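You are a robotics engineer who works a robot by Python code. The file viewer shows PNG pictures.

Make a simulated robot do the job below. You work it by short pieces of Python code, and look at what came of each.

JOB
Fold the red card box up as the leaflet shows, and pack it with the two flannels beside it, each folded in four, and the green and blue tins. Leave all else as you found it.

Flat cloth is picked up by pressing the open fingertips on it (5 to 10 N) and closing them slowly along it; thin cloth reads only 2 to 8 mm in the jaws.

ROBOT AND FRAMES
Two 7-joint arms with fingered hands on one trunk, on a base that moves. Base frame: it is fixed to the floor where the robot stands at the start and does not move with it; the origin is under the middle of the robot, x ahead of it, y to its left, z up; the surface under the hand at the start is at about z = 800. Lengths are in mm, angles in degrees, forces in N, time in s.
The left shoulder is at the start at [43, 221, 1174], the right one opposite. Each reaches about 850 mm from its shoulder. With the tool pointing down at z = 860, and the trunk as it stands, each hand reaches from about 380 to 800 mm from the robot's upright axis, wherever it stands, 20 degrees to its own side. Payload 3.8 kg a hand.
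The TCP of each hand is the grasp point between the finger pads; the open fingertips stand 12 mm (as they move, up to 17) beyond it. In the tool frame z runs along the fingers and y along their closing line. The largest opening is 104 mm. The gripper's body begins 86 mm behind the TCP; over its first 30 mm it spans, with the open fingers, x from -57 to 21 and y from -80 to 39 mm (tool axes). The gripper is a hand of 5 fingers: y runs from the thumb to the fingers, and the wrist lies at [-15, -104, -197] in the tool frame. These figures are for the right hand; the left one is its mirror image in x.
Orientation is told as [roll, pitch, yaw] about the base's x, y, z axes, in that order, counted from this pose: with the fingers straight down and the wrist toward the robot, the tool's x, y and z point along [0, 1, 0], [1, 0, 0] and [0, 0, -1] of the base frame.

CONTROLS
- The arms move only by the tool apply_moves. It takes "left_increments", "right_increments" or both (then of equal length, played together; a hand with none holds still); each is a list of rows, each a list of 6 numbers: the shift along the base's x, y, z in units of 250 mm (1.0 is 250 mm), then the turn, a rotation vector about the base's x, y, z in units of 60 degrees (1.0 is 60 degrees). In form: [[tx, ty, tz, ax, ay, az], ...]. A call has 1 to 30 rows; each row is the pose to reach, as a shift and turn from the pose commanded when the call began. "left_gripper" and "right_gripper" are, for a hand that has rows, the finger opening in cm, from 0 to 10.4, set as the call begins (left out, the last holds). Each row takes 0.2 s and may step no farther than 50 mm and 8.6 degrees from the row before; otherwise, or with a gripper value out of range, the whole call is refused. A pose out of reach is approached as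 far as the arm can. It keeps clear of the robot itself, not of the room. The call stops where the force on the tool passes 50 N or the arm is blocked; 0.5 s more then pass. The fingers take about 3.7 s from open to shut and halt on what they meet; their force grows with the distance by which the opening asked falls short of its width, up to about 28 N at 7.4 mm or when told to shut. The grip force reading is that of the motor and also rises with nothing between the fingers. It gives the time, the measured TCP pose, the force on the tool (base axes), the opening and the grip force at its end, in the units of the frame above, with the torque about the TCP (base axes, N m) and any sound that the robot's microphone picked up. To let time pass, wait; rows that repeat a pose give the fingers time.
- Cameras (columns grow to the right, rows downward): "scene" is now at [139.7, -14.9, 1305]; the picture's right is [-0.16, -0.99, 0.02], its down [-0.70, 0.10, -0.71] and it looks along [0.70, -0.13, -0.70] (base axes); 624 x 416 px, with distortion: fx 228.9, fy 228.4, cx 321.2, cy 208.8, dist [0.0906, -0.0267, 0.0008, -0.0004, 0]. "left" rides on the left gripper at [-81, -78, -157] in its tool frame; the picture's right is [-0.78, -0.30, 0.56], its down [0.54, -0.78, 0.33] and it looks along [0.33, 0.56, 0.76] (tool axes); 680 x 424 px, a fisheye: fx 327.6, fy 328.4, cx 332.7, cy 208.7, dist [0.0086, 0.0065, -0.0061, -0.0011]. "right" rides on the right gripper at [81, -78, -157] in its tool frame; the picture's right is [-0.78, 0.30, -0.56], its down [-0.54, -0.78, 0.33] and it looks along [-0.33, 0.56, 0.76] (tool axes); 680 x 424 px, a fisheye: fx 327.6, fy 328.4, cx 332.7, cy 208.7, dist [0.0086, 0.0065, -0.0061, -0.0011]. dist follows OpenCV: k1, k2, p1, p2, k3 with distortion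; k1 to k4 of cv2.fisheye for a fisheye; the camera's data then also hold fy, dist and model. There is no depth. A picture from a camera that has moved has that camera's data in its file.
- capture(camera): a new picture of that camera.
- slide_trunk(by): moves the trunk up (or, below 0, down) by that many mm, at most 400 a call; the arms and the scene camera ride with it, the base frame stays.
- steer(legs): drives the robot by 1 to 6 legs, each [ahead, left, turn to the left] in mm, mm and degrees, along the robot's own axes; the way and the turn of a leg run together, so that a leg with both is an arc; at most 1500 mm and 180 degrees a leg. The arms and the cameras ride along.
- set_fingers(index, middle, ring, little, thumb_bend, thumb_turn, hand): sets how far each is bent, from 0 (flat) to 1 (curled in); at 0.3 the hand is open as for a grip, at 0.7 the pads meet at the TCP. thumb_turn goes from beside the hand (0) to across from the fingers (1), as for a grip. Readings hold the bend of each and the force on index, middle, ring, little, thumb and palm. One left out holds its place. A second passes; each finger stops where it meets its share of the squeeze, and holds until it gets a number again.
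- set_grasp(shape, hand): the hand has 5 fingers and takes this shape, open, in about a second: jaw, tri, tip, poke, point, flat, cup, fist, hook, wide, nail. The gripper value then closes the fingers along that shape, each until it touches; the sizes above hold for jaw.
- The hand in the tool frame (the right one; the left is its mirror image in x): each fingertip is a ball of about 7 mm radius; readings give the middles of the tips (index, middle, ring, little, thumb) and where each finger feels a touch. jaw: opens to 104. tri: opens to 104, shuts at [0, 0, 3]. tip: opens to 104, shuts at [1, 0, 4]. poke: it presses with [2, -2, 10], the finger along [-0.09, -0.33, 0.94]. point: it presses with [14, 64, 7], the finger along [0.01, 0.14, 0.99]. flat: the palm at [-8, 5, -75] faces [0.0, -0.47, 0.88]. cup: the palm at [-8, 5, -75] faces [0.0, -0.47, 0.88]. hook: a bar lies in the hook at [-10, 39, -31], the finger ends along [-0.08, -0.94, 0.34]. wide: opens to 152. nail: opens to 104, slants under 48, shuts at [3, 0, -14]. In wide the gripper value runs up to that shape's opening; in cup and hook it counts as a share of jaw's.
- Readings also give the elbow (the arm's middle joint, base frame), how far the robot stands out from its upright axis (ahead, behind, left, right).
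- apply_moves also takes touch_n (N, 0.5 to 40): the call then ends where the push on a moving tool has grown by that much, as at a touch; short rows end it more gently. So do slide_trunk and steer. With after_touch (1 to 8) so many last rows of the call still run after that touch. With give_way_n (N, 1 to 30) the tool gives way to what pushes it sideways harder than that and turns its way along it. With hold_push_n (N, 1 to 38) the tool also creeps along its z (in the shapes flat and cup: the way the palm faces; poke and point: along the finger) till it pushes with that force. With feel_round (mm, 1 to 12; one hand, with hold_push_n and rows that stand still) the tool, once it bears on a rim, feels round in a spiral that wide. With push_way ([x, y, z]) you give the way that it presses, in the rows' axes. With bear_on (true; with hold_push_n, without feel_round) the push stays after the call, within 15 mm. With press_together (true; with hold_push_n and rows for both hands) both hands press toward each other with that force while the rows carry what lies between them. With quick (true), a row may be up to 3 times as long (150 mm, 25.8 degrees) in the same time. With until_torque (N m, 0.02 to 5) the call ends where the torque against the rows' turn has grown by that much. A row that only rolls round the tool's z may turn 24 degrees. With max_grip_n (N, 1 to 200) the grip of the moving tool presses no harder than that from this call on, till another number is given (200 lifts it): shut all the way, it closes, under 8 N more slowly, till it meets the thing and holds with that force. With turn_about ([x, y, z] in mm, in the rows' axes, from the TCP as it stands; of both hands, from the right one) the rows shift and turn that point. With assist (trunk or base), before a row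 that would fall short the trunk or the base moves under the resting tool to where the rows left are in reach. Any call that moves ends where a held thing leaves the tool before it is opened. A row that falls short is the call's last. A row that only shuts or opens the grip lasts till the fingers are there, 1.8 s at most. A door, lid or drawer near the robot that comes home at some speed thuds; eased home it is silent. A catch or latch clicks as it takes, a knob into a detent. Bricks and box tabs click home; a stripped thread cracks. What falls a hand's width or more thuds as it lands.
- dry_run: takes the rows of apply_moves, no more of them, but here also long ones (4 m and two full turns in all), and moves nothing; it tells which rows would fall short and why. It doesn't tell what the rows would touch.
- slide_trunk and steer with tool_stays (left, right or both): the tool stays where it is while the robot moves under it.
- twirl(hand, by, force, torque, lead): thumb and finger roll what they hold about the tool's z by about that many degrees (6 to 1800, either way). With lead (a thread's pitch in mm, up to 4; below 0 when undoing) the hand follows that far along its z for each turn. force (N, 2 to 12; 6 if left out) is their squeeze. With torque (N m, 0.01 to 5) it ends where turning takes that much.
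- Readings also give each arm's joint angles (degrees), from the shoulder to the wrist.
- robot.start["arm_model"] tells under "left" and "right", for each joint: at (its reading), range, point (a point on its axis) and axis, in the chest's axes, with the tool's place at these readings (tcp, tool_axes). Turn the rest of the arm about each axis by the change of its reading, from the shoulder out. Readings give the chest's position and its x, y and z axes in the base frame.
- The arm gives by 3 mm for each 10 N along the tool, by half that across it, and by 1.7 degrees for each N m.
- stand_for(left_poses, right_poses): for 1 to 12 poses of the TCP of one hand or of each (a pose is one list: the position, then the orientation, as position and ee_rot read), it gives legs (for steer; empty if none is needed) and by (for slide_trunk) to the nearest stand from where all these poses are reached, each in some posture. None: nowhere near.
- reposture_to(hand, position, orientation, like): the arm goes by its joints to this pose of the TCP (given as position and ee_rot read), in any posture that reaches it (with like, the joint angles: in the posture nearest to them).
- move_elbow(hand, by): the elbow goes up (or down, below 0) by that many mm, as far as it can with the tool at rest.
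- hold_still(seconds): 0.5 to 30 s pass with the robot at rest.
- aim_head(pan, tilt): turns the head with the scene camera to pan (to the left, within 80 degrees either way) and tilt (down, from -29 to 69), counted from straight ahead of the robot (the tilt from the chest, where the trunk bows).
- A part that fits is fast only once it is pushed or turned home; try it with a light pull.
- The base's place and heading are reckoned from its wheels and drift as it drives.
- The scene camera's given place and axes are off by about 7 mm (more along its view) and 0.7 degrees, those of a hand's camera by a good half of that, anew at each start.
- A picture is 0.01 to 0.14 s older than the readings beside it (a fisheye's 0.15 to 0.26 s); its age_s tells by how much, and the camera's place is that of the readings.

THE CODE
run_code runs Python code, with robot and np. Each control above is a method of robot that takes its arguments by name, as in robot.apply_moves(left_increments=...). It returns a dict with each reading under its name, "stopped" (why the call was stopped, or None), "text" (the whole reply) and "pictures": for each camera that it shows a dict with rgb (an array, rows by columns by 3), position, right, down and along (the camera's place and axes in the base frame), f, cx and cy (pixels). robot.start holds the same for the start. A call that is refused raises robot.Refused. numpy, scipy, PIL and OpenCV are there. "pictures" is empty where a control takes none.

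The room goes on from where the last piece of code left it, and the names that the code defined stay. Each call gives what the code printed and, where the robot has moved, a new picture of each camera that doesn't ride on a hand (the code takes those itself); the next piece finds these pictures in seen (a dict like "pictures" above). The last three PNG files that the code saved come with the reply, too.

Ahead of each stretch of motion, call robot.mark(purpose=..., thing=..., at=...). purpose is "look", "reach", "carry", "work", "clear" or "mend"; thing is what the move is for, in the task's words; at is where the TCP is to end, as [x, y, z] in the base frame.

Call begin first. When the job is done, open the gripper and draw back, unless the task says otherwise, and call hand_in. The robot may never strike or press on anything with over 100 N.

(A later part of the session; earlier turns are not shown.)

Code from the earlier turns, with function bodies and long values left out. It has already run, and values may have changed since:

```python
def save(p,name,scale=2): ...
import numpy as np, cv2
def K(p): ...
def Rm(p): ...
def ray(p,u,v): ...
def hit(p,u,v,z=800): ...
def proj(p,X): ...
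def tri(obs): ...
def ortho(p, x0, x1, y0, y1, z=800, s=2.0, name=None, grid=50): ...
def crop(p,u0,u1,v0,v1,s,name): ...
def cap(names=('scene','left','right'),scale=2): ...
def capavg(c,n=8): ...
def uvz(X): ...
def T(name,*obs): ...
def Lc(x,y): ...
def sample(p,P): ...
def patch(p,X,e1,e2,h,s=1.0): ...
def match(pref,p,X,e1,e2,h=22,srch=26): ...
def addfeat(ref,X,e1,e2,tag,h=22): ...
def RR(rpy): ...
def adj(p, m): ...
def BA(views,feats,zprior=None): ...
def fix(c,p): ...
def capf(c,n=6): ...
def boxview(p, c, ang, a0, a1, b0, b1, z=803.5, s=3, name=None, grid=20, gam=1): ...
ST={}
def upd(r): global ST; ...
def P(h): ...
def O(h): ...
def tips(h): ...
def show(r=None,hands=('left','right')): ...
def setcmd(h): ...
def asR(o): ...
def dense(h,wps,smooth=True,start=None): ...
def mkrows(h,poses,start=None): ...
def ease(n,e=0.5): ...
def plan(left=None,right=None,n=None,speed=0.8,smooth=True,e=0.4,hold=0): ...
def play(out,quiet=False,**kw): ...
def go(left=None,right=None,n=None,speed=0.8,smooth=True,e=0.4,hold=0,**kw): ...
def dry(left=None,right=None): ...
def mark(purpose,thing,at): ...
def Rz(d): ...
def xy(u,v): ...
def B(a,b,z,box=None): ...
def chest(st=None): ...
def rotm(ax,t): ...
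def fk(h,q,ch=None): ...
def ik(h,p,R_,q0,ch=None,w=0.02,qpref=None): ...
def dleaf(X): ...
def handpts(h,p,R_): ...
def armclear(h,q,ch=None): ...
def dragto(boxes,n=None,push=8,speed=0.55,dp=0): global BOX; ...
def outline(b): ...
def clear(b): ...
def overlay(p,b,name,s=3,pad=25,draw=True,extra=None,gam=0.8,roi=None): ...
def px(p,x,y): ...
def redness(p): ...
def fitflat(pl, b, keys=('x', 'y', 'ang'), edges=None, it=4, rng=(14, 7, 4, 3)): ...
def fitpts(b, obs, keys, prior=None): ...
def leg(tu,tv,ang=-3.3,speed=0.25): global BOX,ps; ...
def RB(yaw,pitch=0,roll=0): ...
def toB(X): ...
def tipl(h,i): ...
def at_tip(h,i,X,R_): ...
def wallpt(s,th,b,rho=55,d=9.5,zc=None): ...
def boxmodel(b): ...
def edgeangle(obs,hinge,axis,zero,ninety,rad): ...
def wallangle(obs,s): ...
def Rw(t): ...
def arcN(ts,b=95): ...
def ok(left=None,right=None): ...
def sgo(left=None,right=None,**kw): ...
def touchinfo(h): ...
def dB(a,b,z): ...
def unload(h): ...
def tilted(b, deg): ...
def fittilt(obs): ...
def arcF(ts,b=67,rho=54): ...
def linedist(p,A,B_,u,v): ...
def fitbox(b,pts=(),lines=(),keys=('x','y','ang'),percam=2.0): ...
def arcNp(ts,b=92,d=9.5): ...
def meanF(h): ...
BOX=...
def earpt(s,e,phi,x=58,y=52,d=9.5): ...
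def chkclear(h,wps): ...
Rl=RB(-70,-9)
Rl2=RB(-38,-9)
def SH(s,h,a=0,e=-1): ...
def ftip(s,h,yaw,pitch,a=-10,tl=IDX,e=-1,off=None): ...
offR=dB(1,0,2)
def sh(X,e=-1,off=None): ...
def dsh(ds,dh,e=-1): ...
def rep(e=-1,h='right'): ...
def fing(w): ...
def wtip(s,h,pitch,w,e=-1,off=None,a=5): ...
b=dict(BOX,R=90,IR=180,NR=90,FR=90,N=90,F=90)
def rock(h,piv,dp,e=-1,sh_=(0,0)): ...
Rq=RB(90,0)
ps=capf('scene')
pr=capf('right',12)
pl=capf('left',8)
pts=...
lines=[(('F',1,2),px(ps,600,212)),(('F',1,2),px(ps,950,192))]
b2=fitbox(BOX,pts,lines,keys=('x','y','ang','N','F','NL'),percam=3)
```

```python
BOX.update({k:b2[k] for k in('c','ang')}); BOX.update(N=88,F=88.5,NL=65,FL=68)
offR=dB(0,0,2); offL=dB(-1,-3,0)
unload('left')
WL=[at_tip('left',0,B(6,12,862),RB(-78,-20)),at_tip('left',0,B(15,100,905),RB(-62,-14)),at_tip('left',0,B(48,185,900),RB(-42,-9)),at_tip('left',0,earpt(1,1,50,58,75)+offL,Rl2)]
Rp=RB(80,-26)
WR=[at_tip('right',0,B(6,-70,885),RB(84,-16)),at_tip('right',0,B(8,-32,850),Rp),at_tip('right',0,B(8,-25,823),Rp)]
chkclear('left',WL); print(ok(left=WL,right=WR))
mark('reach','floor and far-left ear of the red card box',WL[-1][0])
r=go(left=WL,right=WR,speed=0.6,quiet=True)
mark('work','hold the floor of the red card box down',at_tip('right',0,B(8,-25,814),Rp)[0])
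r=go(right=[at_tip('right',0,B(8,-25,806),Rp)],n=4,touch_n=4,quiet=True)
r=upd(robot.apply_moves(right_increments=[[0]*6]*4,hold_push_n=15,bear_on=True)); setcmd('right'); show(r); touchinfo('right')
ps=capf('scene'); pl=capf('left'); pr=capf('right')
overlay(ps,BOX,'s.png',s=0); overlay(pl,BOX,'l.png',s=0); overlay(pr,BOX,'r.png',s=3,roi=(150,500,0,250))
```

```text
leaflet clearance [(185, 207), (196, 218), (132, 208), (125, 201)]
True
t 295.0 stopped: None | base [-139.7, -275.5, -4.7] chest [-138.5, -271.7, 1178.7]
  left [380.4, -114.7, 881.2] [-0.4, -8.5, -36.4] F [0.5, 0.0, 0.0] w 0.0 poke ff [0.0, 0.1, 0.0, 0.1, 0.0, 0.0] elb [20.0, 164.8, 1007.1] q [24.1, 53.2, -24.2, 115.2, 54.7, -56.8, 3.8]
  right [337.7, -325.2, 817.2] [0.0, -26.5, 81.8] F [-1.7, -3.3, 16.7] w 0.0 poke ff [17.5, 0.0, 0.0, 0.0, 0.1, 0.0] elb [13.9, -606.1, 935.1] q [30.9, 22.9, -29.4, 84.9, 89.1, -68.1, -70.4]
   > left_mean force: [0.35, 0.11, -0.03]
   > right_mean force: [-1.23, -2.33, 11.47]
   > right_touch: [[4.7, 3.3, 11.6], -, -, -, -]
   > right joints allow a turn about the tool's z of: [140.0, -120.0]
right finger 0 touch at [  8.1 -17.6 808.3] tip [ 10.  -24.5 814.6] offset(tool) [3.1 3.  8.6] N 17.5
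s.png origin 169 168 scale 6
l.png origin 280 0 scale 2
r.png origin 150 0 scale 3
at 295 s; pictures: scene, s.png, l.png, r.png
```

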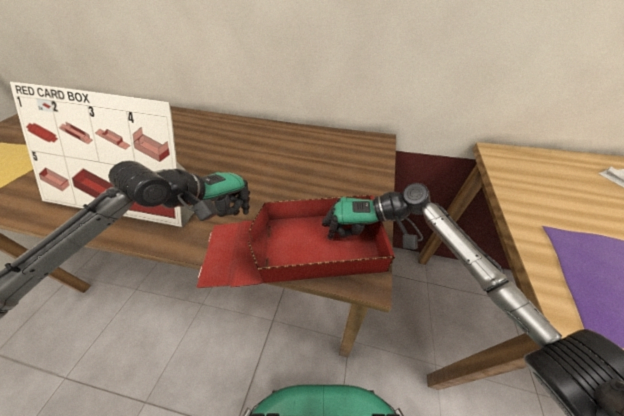

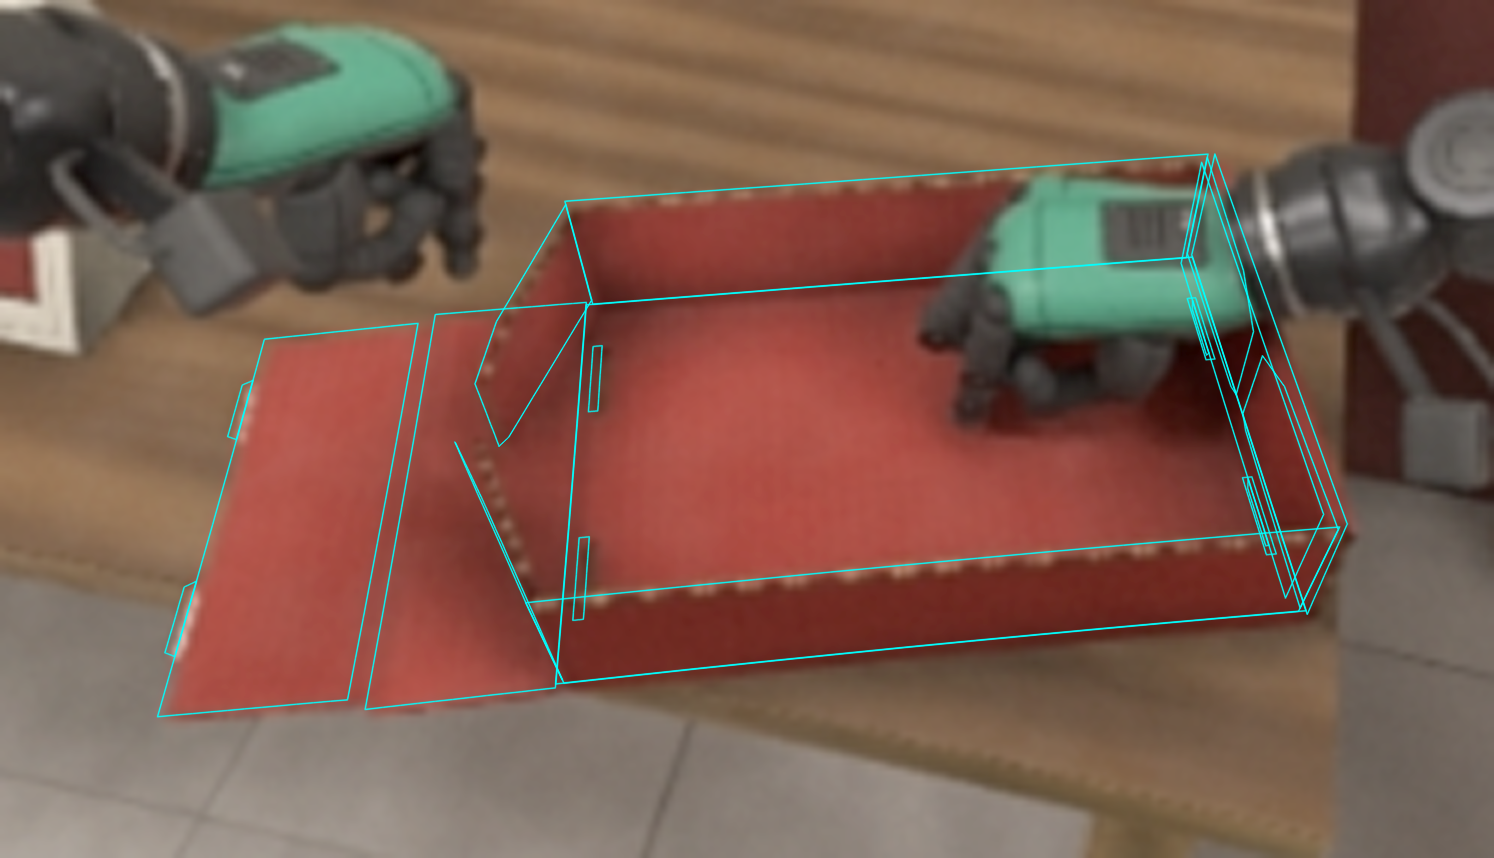

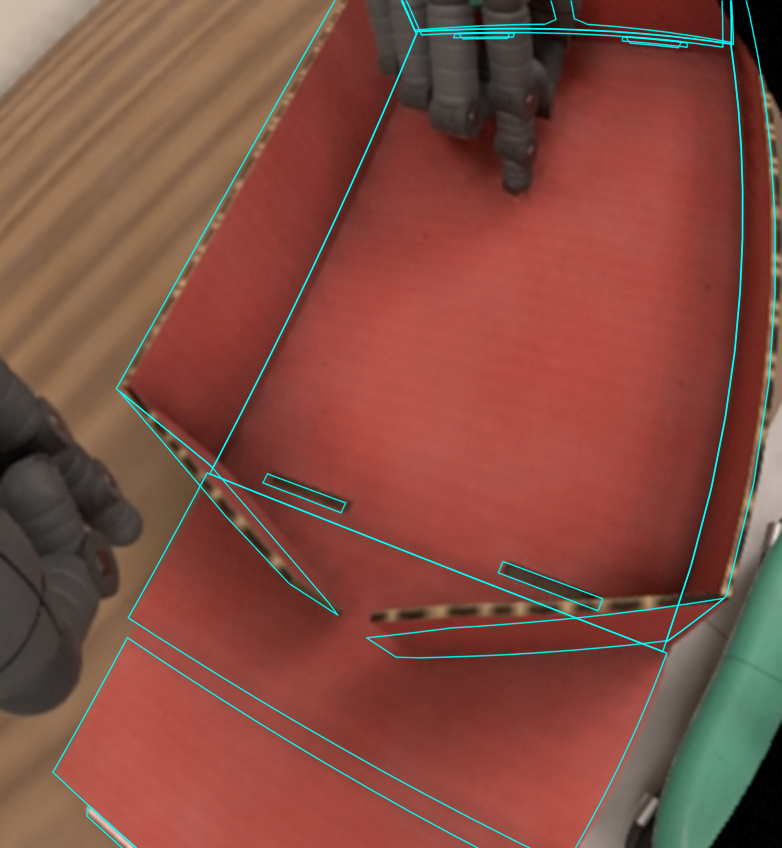

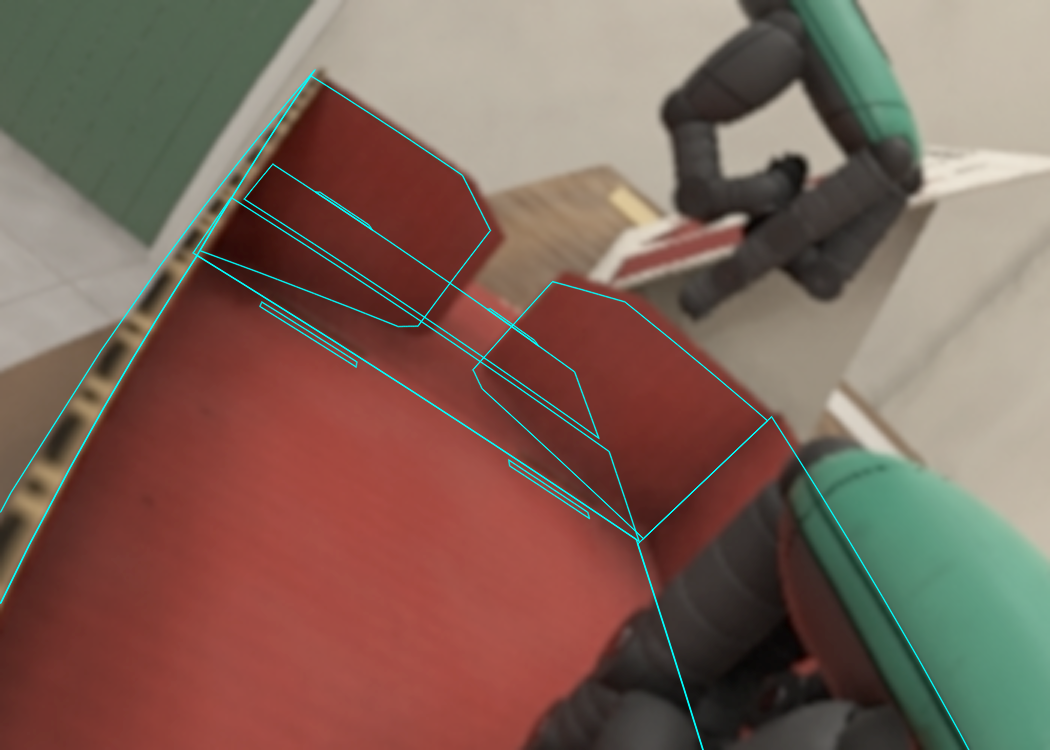

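```python
offL=dB(0,-1,0)
W=[at_tip('left',0,earpt(1,1,ph,x,y)+offL,Rl2) for ph,x,y in[(54,58,55),(75,58,54),(100,58,54),(120,60,53),(135,62,53)]]
W2=[at_tip('left',0,earpt(1,1,ph,x,y)+offL,Rl2) for ph,x,y in[(148,62,53),(160,62,53),(168,62,53)]]
mark('work','far-left ear of the red card box',W2[-1][0])
r=sgo(left=W,speed=0.4,quiet=True); show(r,('left',)); touchinfo('left')
r=go(left=W2,n=7,touch_n=2.5); touchinfo('left')
pl=capf('left'); pr=capf('right')
b=dict(BOX,FL=160,NL=69)
overlay(pl,b,'l.png',s=0); overlay(pr,b,'r.png',s=3,roi=(150,500,0,250))
```

```text
t 297.4 stopped: None | base [-139.7, -275.5, -4.7] chest [-138.4, -271.6, 1178.7]
  left [365.9, -190.5, 860.3] [-0.4, -8.6, -36.4] F [-0.3, 0.5, 0.2] w 0.0 poke ff [0.8, 0.0, 0.0, 0.0, 0.1, 0.0] elb [36.0, 122.1, 969.9] q [26.5, 42.3, -32.2, 116.5, 39.8, -60.8, 12.0]
   > left_touch: [[-2.0, 10.9, -9.9], -, -, -, -]
   > right_touch: [[4.5, 2.9, 9.9], -, -, -, -]
   > left joints allow a turn about the tool's z of: [190.0, -110.0]
left finger 0 touch at [ 49.5 100.2 871.7] tip [ 43.  104.6 857.6] offset(tool) [  0.4   9.8 -12.8] N 0.8
t 299.3 stopped: None | base [-139.7, -275.4, -4.7] chest [-138.3, -271.6, 1178.7]
  left [395.3, -210.9, 858.4] [-0.4, -8.5, -36.3] F [-0.2, 0.6, 0.0] w 0.0 poke ff [0.8, 0.0, 0.1, 0.1, 0.1, 0.0] elb [60.1, 95.0, 964.0] q [32.1, 36.5, -35.0, 109.2, 38.7, -61.5, 10.3]
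   > left_touch: [[-0.2, 13.0, -11.2], -, -, -, -]
   > right_touch: [[5.3, 3.0, 10.3], -, -, -, -]
   > left joints allow a turn about the tool's z of: [180.0, -110.0]
left finger 0 touch at [ 80.9  79.2 871.4] tip [ 73.   83.4 853.8] offset(tool) [  1.5  11.3 -16.1] N 0.8
l.png origin 218 0 scale 2
r.png origin 150 0 scale 3
at 299 s; pictures: scene, l.png, r.png
```

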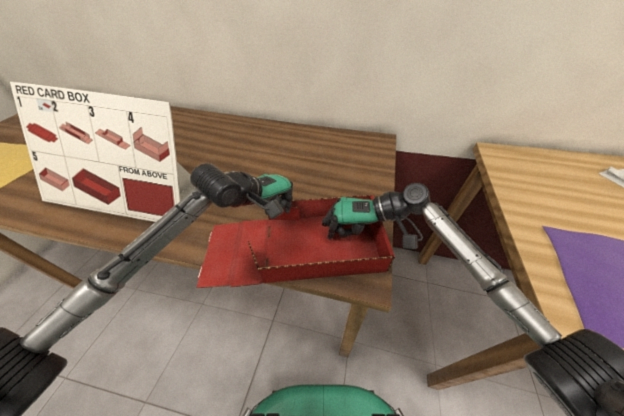

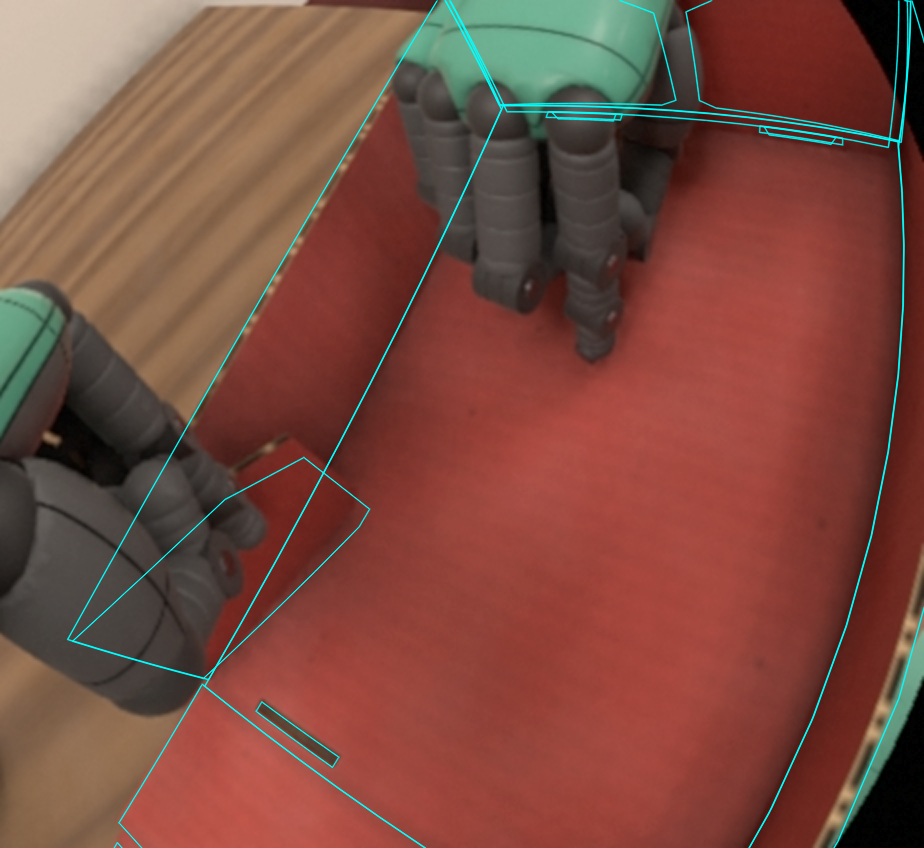

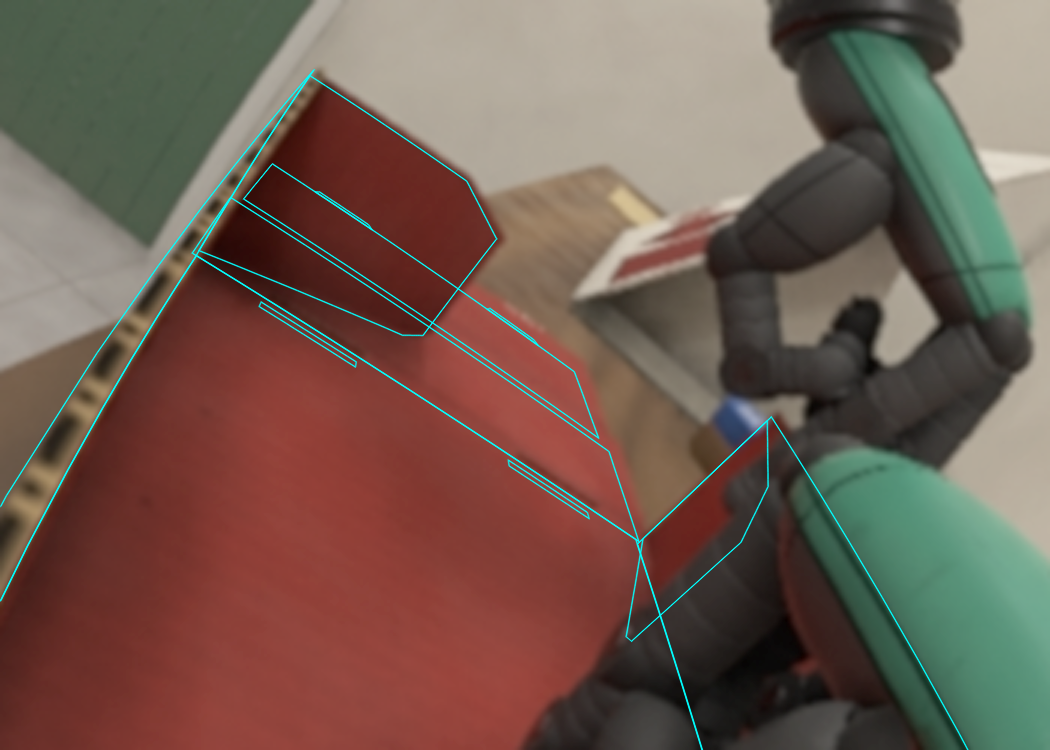

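```python
W=[at_tip('left',0,earpt(1,1,ph,x,y)+offL,Rl2) for ph,x,y in[(145,62,53),(115,62,53),(88,62,54)]]+[at_tip('left',0,B(5,182,861),RB(-54,-9)),at_tip('left',0,earpt(-1,1,56,60,54)+offL,Rl)]
mark('reach','near-left ear of the red card box',W[-1][0])
r=sgo(left=W,speed=0.45,quiet=True); show(r,('left',)); touchinfo('left')
pl=capf('left'); pr=capf('right')
b=dict(BOX,FL=90,NL=69)
overlay(pl,b,'l.png',s=0); overlay(pr,b,'r.png',s=3,roi=(150,500,0,250))
```

```text
t 302.5 stopped: None | base [-139.6, -275.4, -4.7] chest [-137.8, -270.9, 1178.7]
  left [271.9, -114.1, 862.8] [-0.3, -8.4, -68.2] F [0.1, 0.3, -0.2] w 0.0 poke ff [0.0, 0.0, 0.1, 0.0, 0.0, 0.0] elb [-23.9, 211.0, 1061.0] q [9.6, 68.6, -19.0, 122.5, 89.0, -50.0, -36.2]
   > right_touch: [[4.5, 0.3, 9.0], -, -, -, -]
   > left joints allow a turn about the tool's z of: [170.0, -110.0]
l.png origin 176 0 scale 2
r.png origin 150 0 scale 3
at 302 s; pictures: scene, l.png, r.png
```

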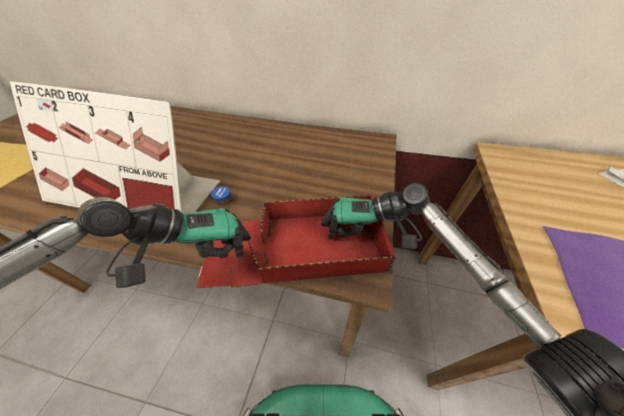

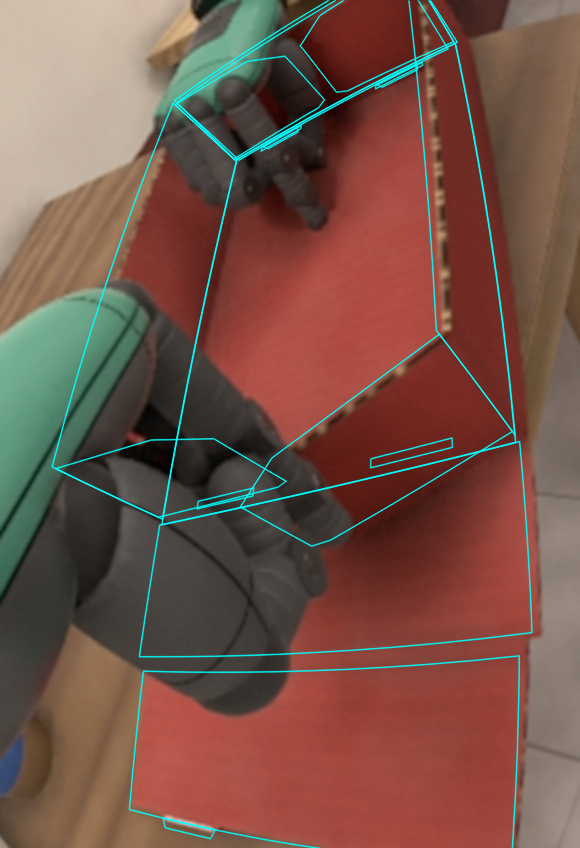

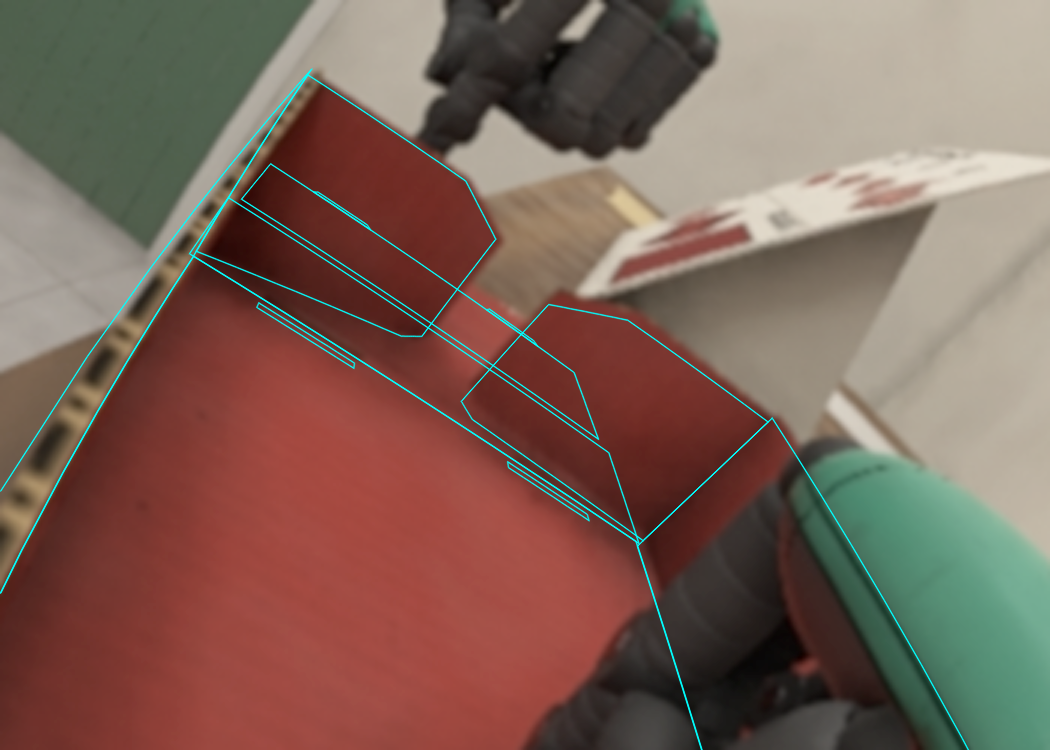

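```python
BOX['FL']=86; offL=dB(-3,-3,0)
W=[at_tip('left',0,earpt(-1,1,ph,x,y)+offL,Rl) for ph,x,y in[(75,58,53),(100,58,53),(125,60,52),(148,62,52),(162,62,52),(171,62,52)]]
mark('work','near-left ear of the red card box',W[-1][0])
r=sgo(left=W,speed=0.35,hold=2,quiet=True); show(r,('left',)); touchinfo('left')
pl=capf('left'); pr=capf('right')
b=dict(BOX,NL=168)
overlay(pl,b,'l.png',s=0); overlay(pr,b,'r.png',s=3,roi=(150,500,0,250))
```

```text
t 304.8 stopped: None | base [-139.7, -275.5, -4.7] chest [-138.3, -271.6, 1178.8]
  left [247.8, -219.6, 859.0] [-0.4, -8.5, -68.5] F [0.5, 0.5, -0.3] w 0.0 poke ff [0.4, 0.1, 0.1, 0.0, 0.1, 0.0] elb [7.9, 161.0, 996.0] q [20.5, 52.6, -33.7, 127.8, 64.5, -56.6, -16.5]
   > left_mean force: [0.46, 0.52, -0.19]
   > left_touch: [[-9.0, 0.8, -6.3], -, -, -, -]
   > right_mean force: [-1.11, -2.56, 16.04]
   > right_touch: [[5.6, 2.3, 11.0], -, -, -, -]
   > left joints allow a turn about the tool's z of: [190.0, -120.0]
left finger 0 touch at [-84.   78.8 865.4] tip [-77.   81.  855.6] offset(tool) [-7.4  1.1 -9.7] N 0.4
l.png origin 133 1 scale 2
r.png origin 150 0 scale 3
at 305 s; pictures: scene, l.png, r.png
```

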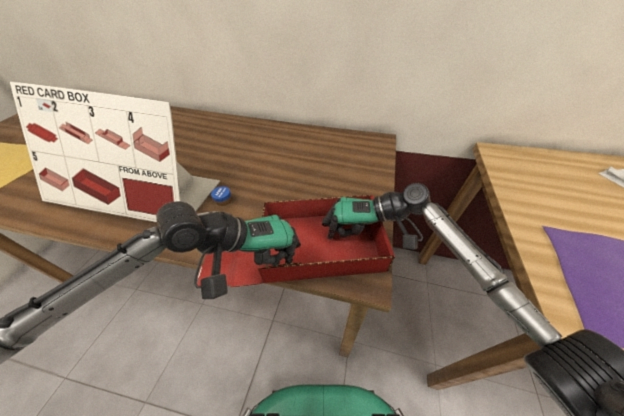

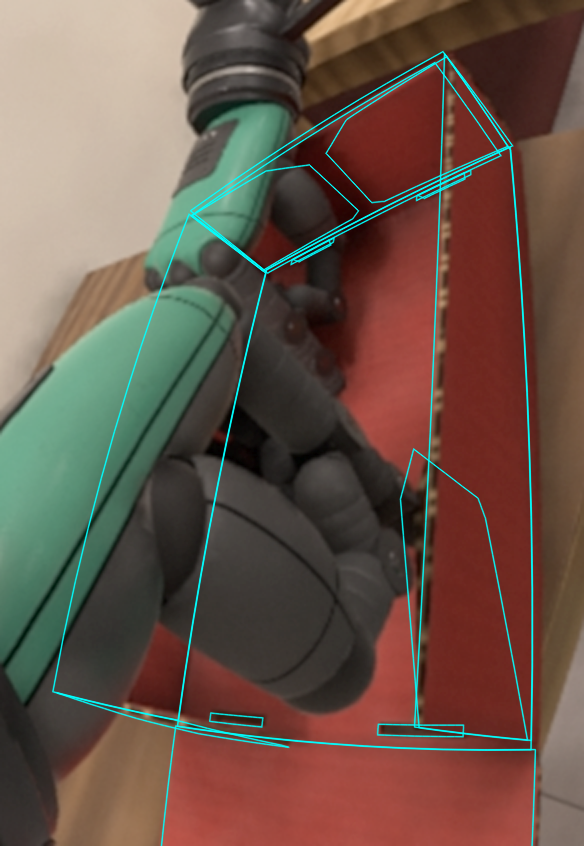

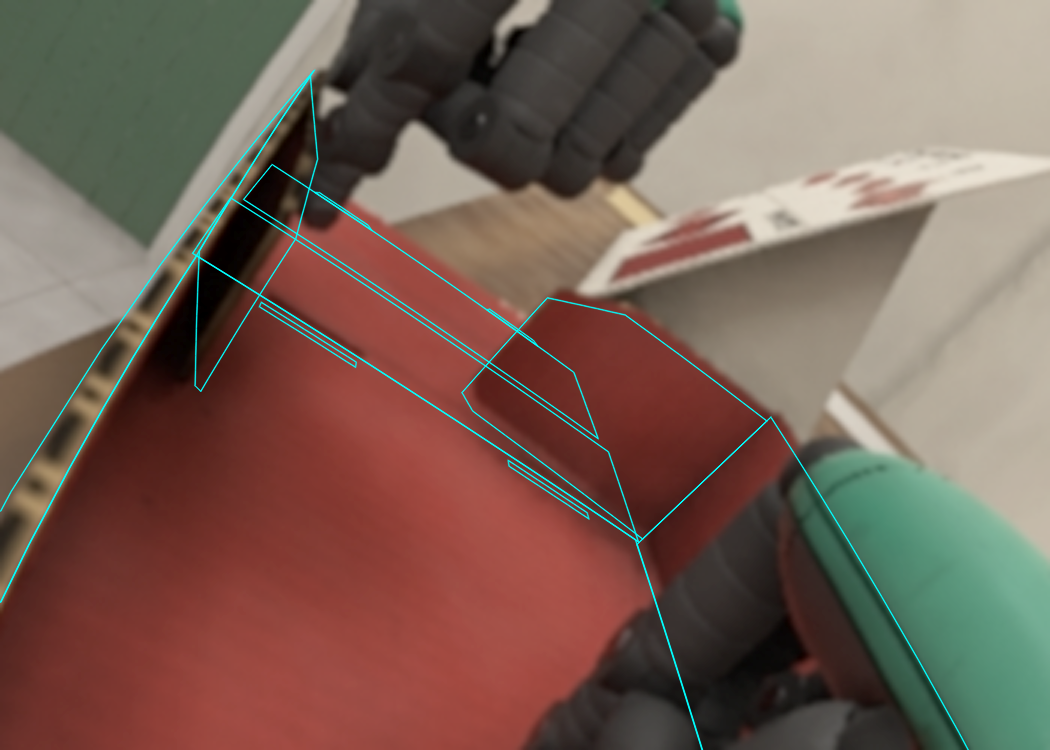

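```python
IDXL=np.array([-6,59,3.]); offL=dB(-2,-2,0)
def ltip(s,h,yaw,pitch,a): return ftip(s,h,yaw,pitch,a=a,tl=IDXL,e=1,off=offL)
W=[at_tip('left',0,earpt(-1,1,ph,x,y)+offL,Rl) for ph,x,y in[(148,62,52),(118,62,53),(90,62,54)]]+[at_tip('left',0,B(-50,200,875),RB(-70,-13)),(B(-85,280,865),RB(-70,-21)),ltip(-163,50,-70,-28,-92)]
W1=[ltip(-160,10,-71,-28,-93),ltip(-159,-27,-72,-29,-94),ltip(-133,-29,-74,-29,-94)]
W2=[ltip(-122,-3,-77,-29,-93),ltip(-111,27,-81,-28,-90),ltip(-92,56,-85,-27,-82),ltip(-66,85,-88,-28,-60),ltip(-33,106,-90,-30,-32),ltip(-3,114,-90,-31,-16)]
print(ok(left=W+W1+W2)); chkclear('left',W[3:]+W1+W2)
FT=np.array([[-6,59,3],[11,59,4],[28,60,0],[43,57,-19],[0,-60,2],[43,62,-45],[28,64,-35]])
for p_,R_ in W[-1:]+W1+W2[:4]: print([tuple(np.round(uvz(p_+R_@f-offL)[[0,2]]).astype(int).tolist()) for f in FT])
```

```text
True
leaflet clearance [(178, 232), (170, 269), (149, 289), (139, 269), (137, 254), (142, 239), (145, 232), (152, 226), (152, 217), (141, 194), (126, 163), (122, 144)]
[(213, 856), (227, 855), (240, 859), (244, 874), (152, 800), (239, 899), (232, 891)]
[(213, 816), (227, 815), (240, 819), (245, 834), (153, 760), (240, 859), (232, 851)]
[(213, 778), (227, 778), (240, 782), (245, 797), (155, 722), (240, 822), (232, 814)]
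[(221, 776), (235, 776), (249, 780), (254, 795), (166, 720), (250, 820), (241, 812)]
[(226, 802), (240, 802), (254, 806), (261, 821), (176, 746), (256, 846), (247, 838)]
[(232, 832), (247, 832), (262, 836), (270, 851), (188, 778), (266, 876), (256, 868)]
[(246, 862), (262, 861), (277, 865), (286, 880), (208, 808), (283, 906), (272, 898)]
[(275, 890), (291, 890), (307, 894), (316, 909), (243, 836), (314, 934), (302, 926)]
at 305 s; pictures: scene
```

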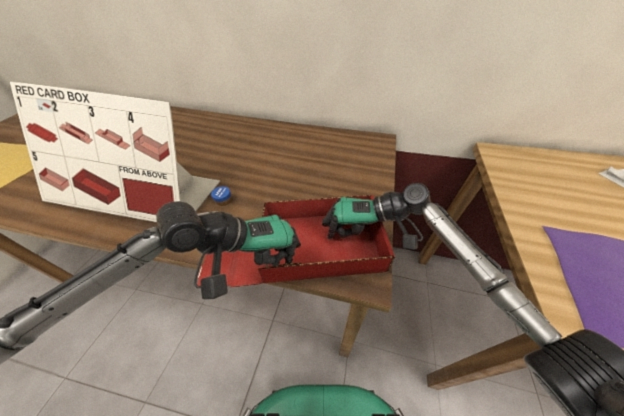

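```python
W[-1]=ltip(-163,50,-70,-28,-86)
mark('reach','left end wall of the red card box',W[-1][0])
r=go(left=W,speed=0.5,quiet=True)
r=upd(robot.set_grasp(shape='jaw',hand='left')); setcmd('left'); show(r)
ps=capf('scene'); pl=capf('left'); pr=capf('right')
BOX['NL']=87; b=dict(BOX)
overlay(ps,b,'s.png',s=0,pad=50); overlay(pl,b,'l.png',s=0,pad=60); overlay(pr,b,'r.png',s=3,roi=(150,500,0,250))
```

```text
t 308.8 stopped: None | base [-139.7, -275.4, -4.7] chest [-138.4, -271.4, 1179.2]
  left [214.6, 56.6, 828.3] [-0.2, -27.5, -68.3] F [0.1, 0.1, -0.4] w 94.0 jaw ff [0.1, 0.0, 0.1, 0.1, 0.1, 0.0] elb [-155.0, 188.0, 1028.1] q [-34.7, 50.8, 29.6, 102.4, 124.1, -69.6, -91.3]
  right [337.8, -324.6, 817.3] [0.0, -26.6, 81.8] F [-0.5, -0.6, 15.3] w 0.0 poke ff [16.4, 0.1, 0.1, 0.0, 0.0, 0.1] elb [14.2, -606.1, 935.0] q [30.9, 22.9, -29.4, 84.8, 89.1, -68.1, -70.5]
   > right_touch: [[4.8, 2.4, 11.2], -, -, -, -]
s.png origin 144 143 scale 5
l.png origin 180 0 scale 3
r.png origin 150 0 scale 3
at 309 s; pictures: scene, s.png, l.png, r.png
```

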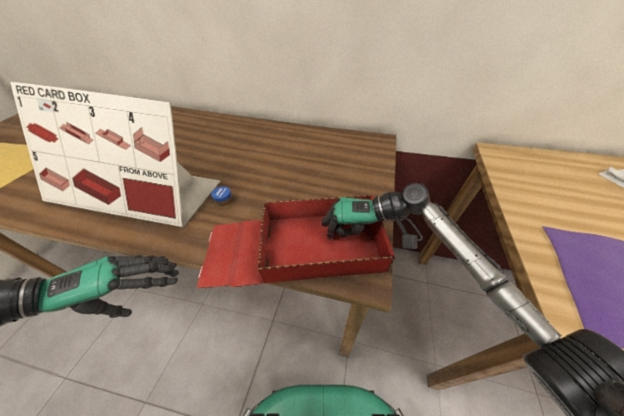

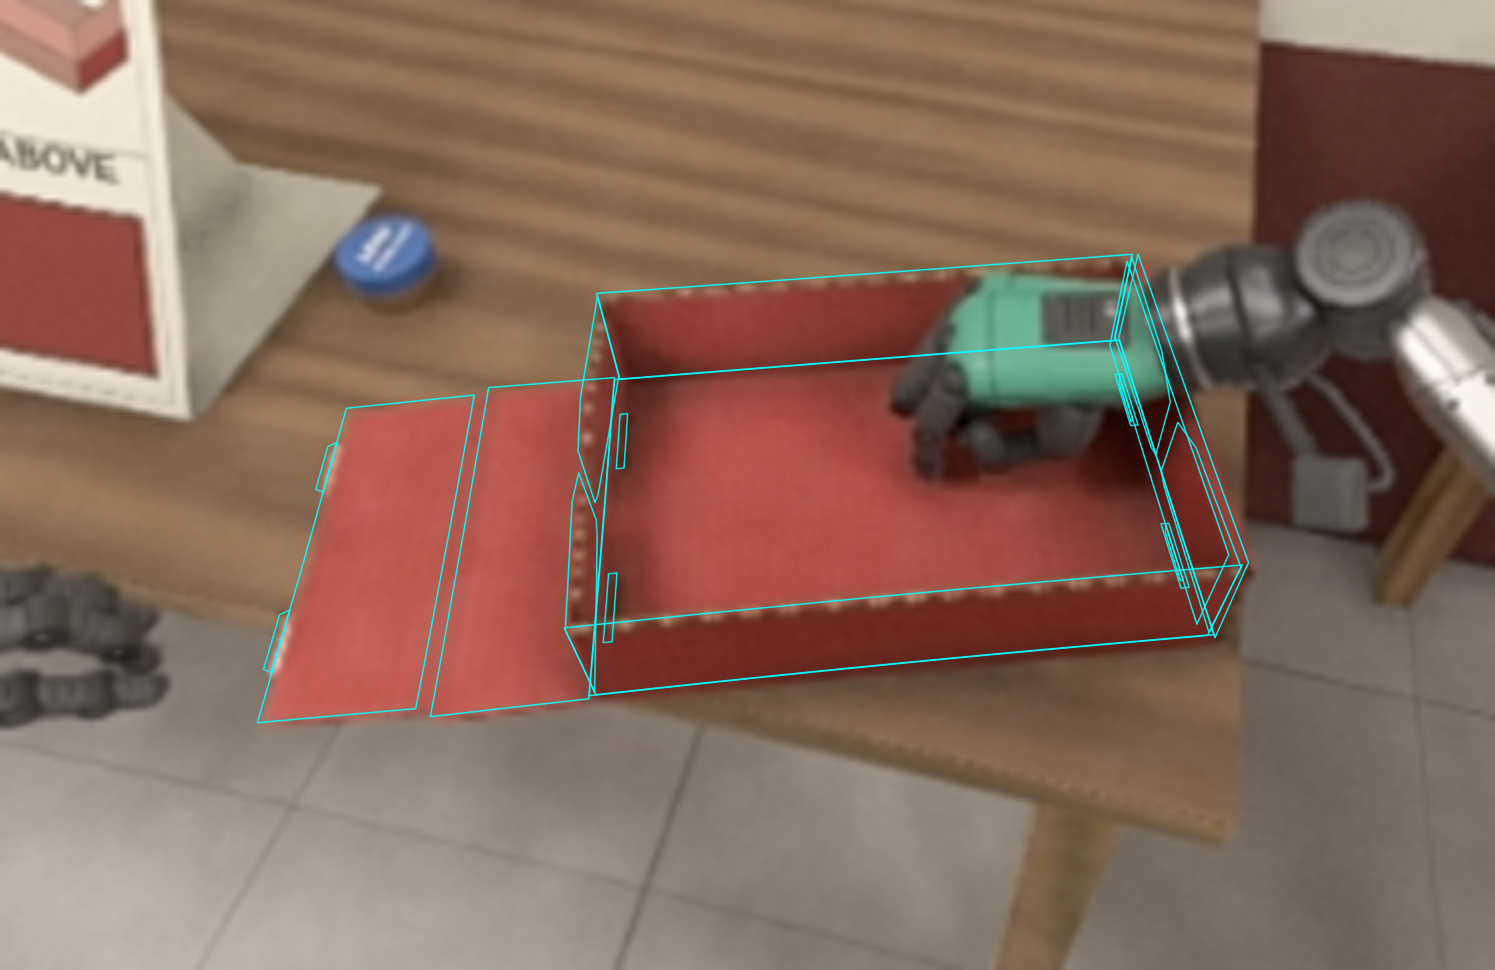

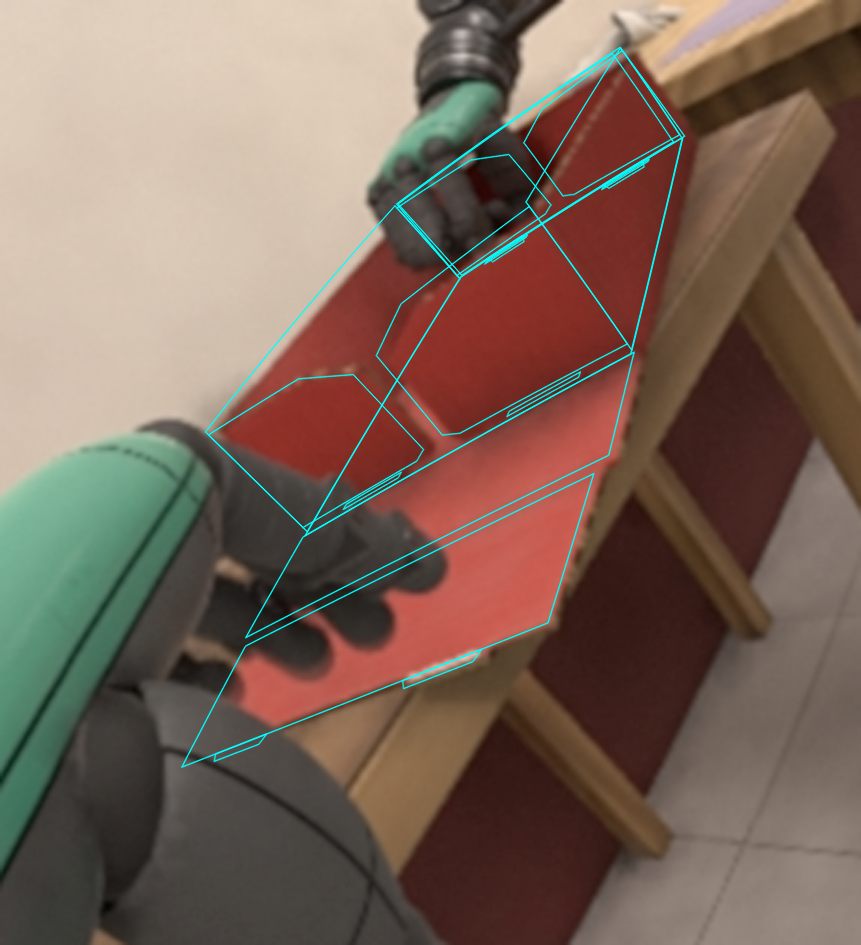

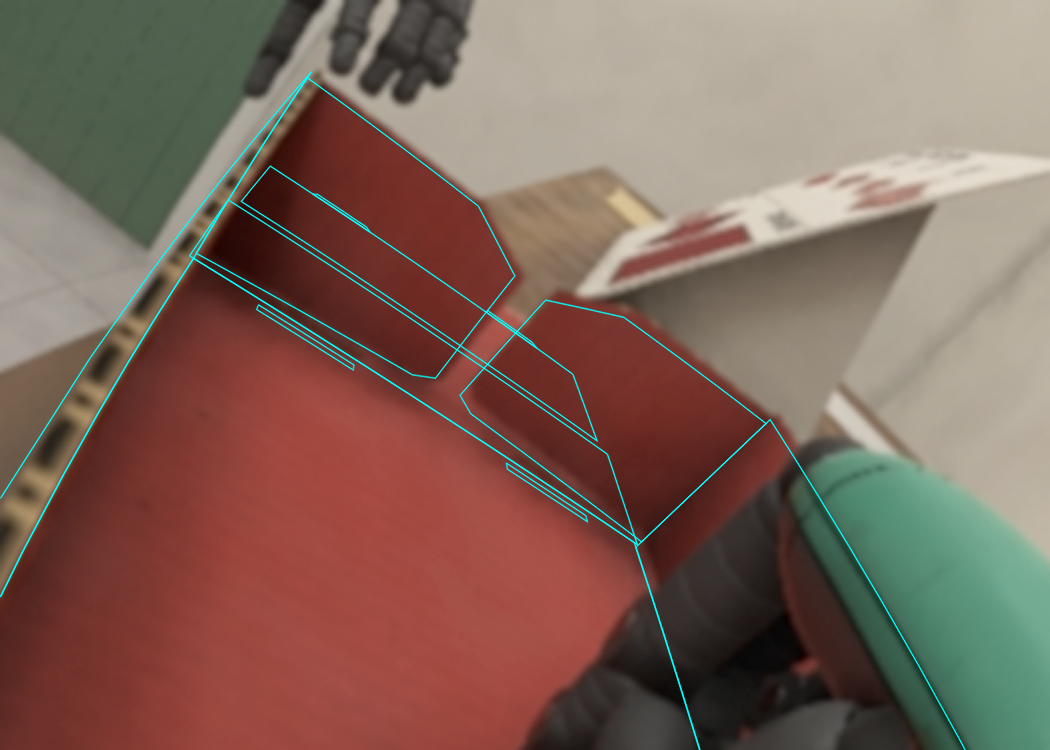

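```python
offL=dB(-4,-1,0)
W1=[ltip(-160,10,-71,-28,-87),ltip(-159,-27,-72,-29,-87),ltip(-133,-29,-74,-29,-87)]
W2=[ltip(-122,-3,-77,-29,-87),ltip(-111,27,-81,-28,-85),ltip(-92,56,-85,-27,-80)]
W3=[ltip(-66,85,-88,-28,-60),ltip(-35,106,-90,-30,-32),ltip(-8,115,-90,-31,-16)]
mark('reach','left end wall of the red card box',W1[-1][0])
r=sgo(left=W1,speed=0.5,left_gripper=10.4,max_grip_n=200,quiet=True); show(r,('left',)); touchinfo('left')
if not r['stopped'] and np.linalg.norm(ST['left_contact_force'])<4:
    mark('work','left end wall of the red card box',W3[-1][0])
    r=go(left=W2,speed=0.35); touchinfo('left')
    if np.linalg.norm(ST['left_contact_force'])<3.5 and max(ST['left_finger forces'])>0.5:
        r=go(left=W3,speed=0.35); touchinfo('left')
ps=capf('scene'); pl=capf('left'); pr=capf('right')
b=dict(BOX,L=85,IL=12,NL=90,FL=90)
overlay(ps,b,'s.png',s=0,pad=50); overlay(pl,b,'l.png',s=0,pad=40); overlay(pr,b,'r.png',s=3,roi=(150,500,0,250))
```

```text
t 311.3 stopped: None | base [-139.7, -275.4, -4.7] chest [-138.1, -270.5, 1178.0]
  left [217.1, 27.0, 750.4] [0.0, -29.1, -72.4] F [0.0, 1.1, -0.5] w 96.3 jaw ff [0.0, 0.9, 0.0, 0.1, 0.0, 0.1] elb [-127.9, 171.9, 992.8] q [-22.2, 48.0, 12.3, 91.7, 121.6, -69.6, -101.5]
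   > left_touch: [-, [8.9, 72.0, -23.5], -, -, -]
   > right_touch: [[5.4, -0.9, 9.0], -, -, -, -]
   > left joints allow a turn about the tool's z of: [110.0, -70.0]
left finger 1 touch at [-76.5 282.  805.9] tip [-73.9 281.8 775. ] offset(tool) [ -2.4  14.2 -27.5] N 0.9
t 313.0 stopped: None | base [-139.7, -275.5, -4.7] chest [-138.8, -271.3, 1178.6]
  left [234.0, -12.8, 837.8] [-0.2, -26.9, -83.2] F [-1.2, 1.2, -0.5] w 96.5 jaw ff [0.0, 1.2, 0.0, 0.0, 0.1, 0.0] elb [-94.1, 197.1, 1023.0] q [-16.9, 57.5, 11.2, 102.5, 122.3, -72.7, -89.4]
   > left_touch: [-, [11.0, 72.1, -36.1], -, -, -]
   > right_touch: [[6.5, -3.0, 8.9], -, -, -, -]
   > left joints allow a turn about the tool's z of: [120.0, -60.0]
left finger 1 touch at [-68.1 242.  902.6] tip [-68.  236.  859.8] offset(tool) [  0.3  14.  -40.9] N 1.2
t 315.1 stopped: None | base [-139.7, -275.4, -4.7] chest [-138.6, -271.2, 1178.9]
  left [305.9, -96.8, 893.1] [-0.3, -30.8, -88.3] F [-0.7, 1.4, -0.5] w 95.9 jaw ff [0.1, 1.1, 0.0, 0.1, 0.0, 0.0] elb [-2.9, 169.0, 999.9] q [16.0, 52.6, -11.5, 97.2, 118.8, -74.6, -78.0]
   > left_touch: [-, [11.3, 63.8, 7.6], -, -, -]
   > right_touch: [[5.5, -3.0, 9.4], -, -, -, -]
   > left joints allow a turn about the tool's z of: [120.0, -60.0]
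left finger 1 touch at [ -2.7 144.1 919.2] tip [ -3.5 150.7 920.1] offset(tool) [0.9 5.2 4.2] N 1.1
s.png origin 197 131 scale 5
l.png origin 158 51 scale 3
r.png origin 150 0 scale 3
at 315 s; pictures: scene, s.png, l.png, r.png
```

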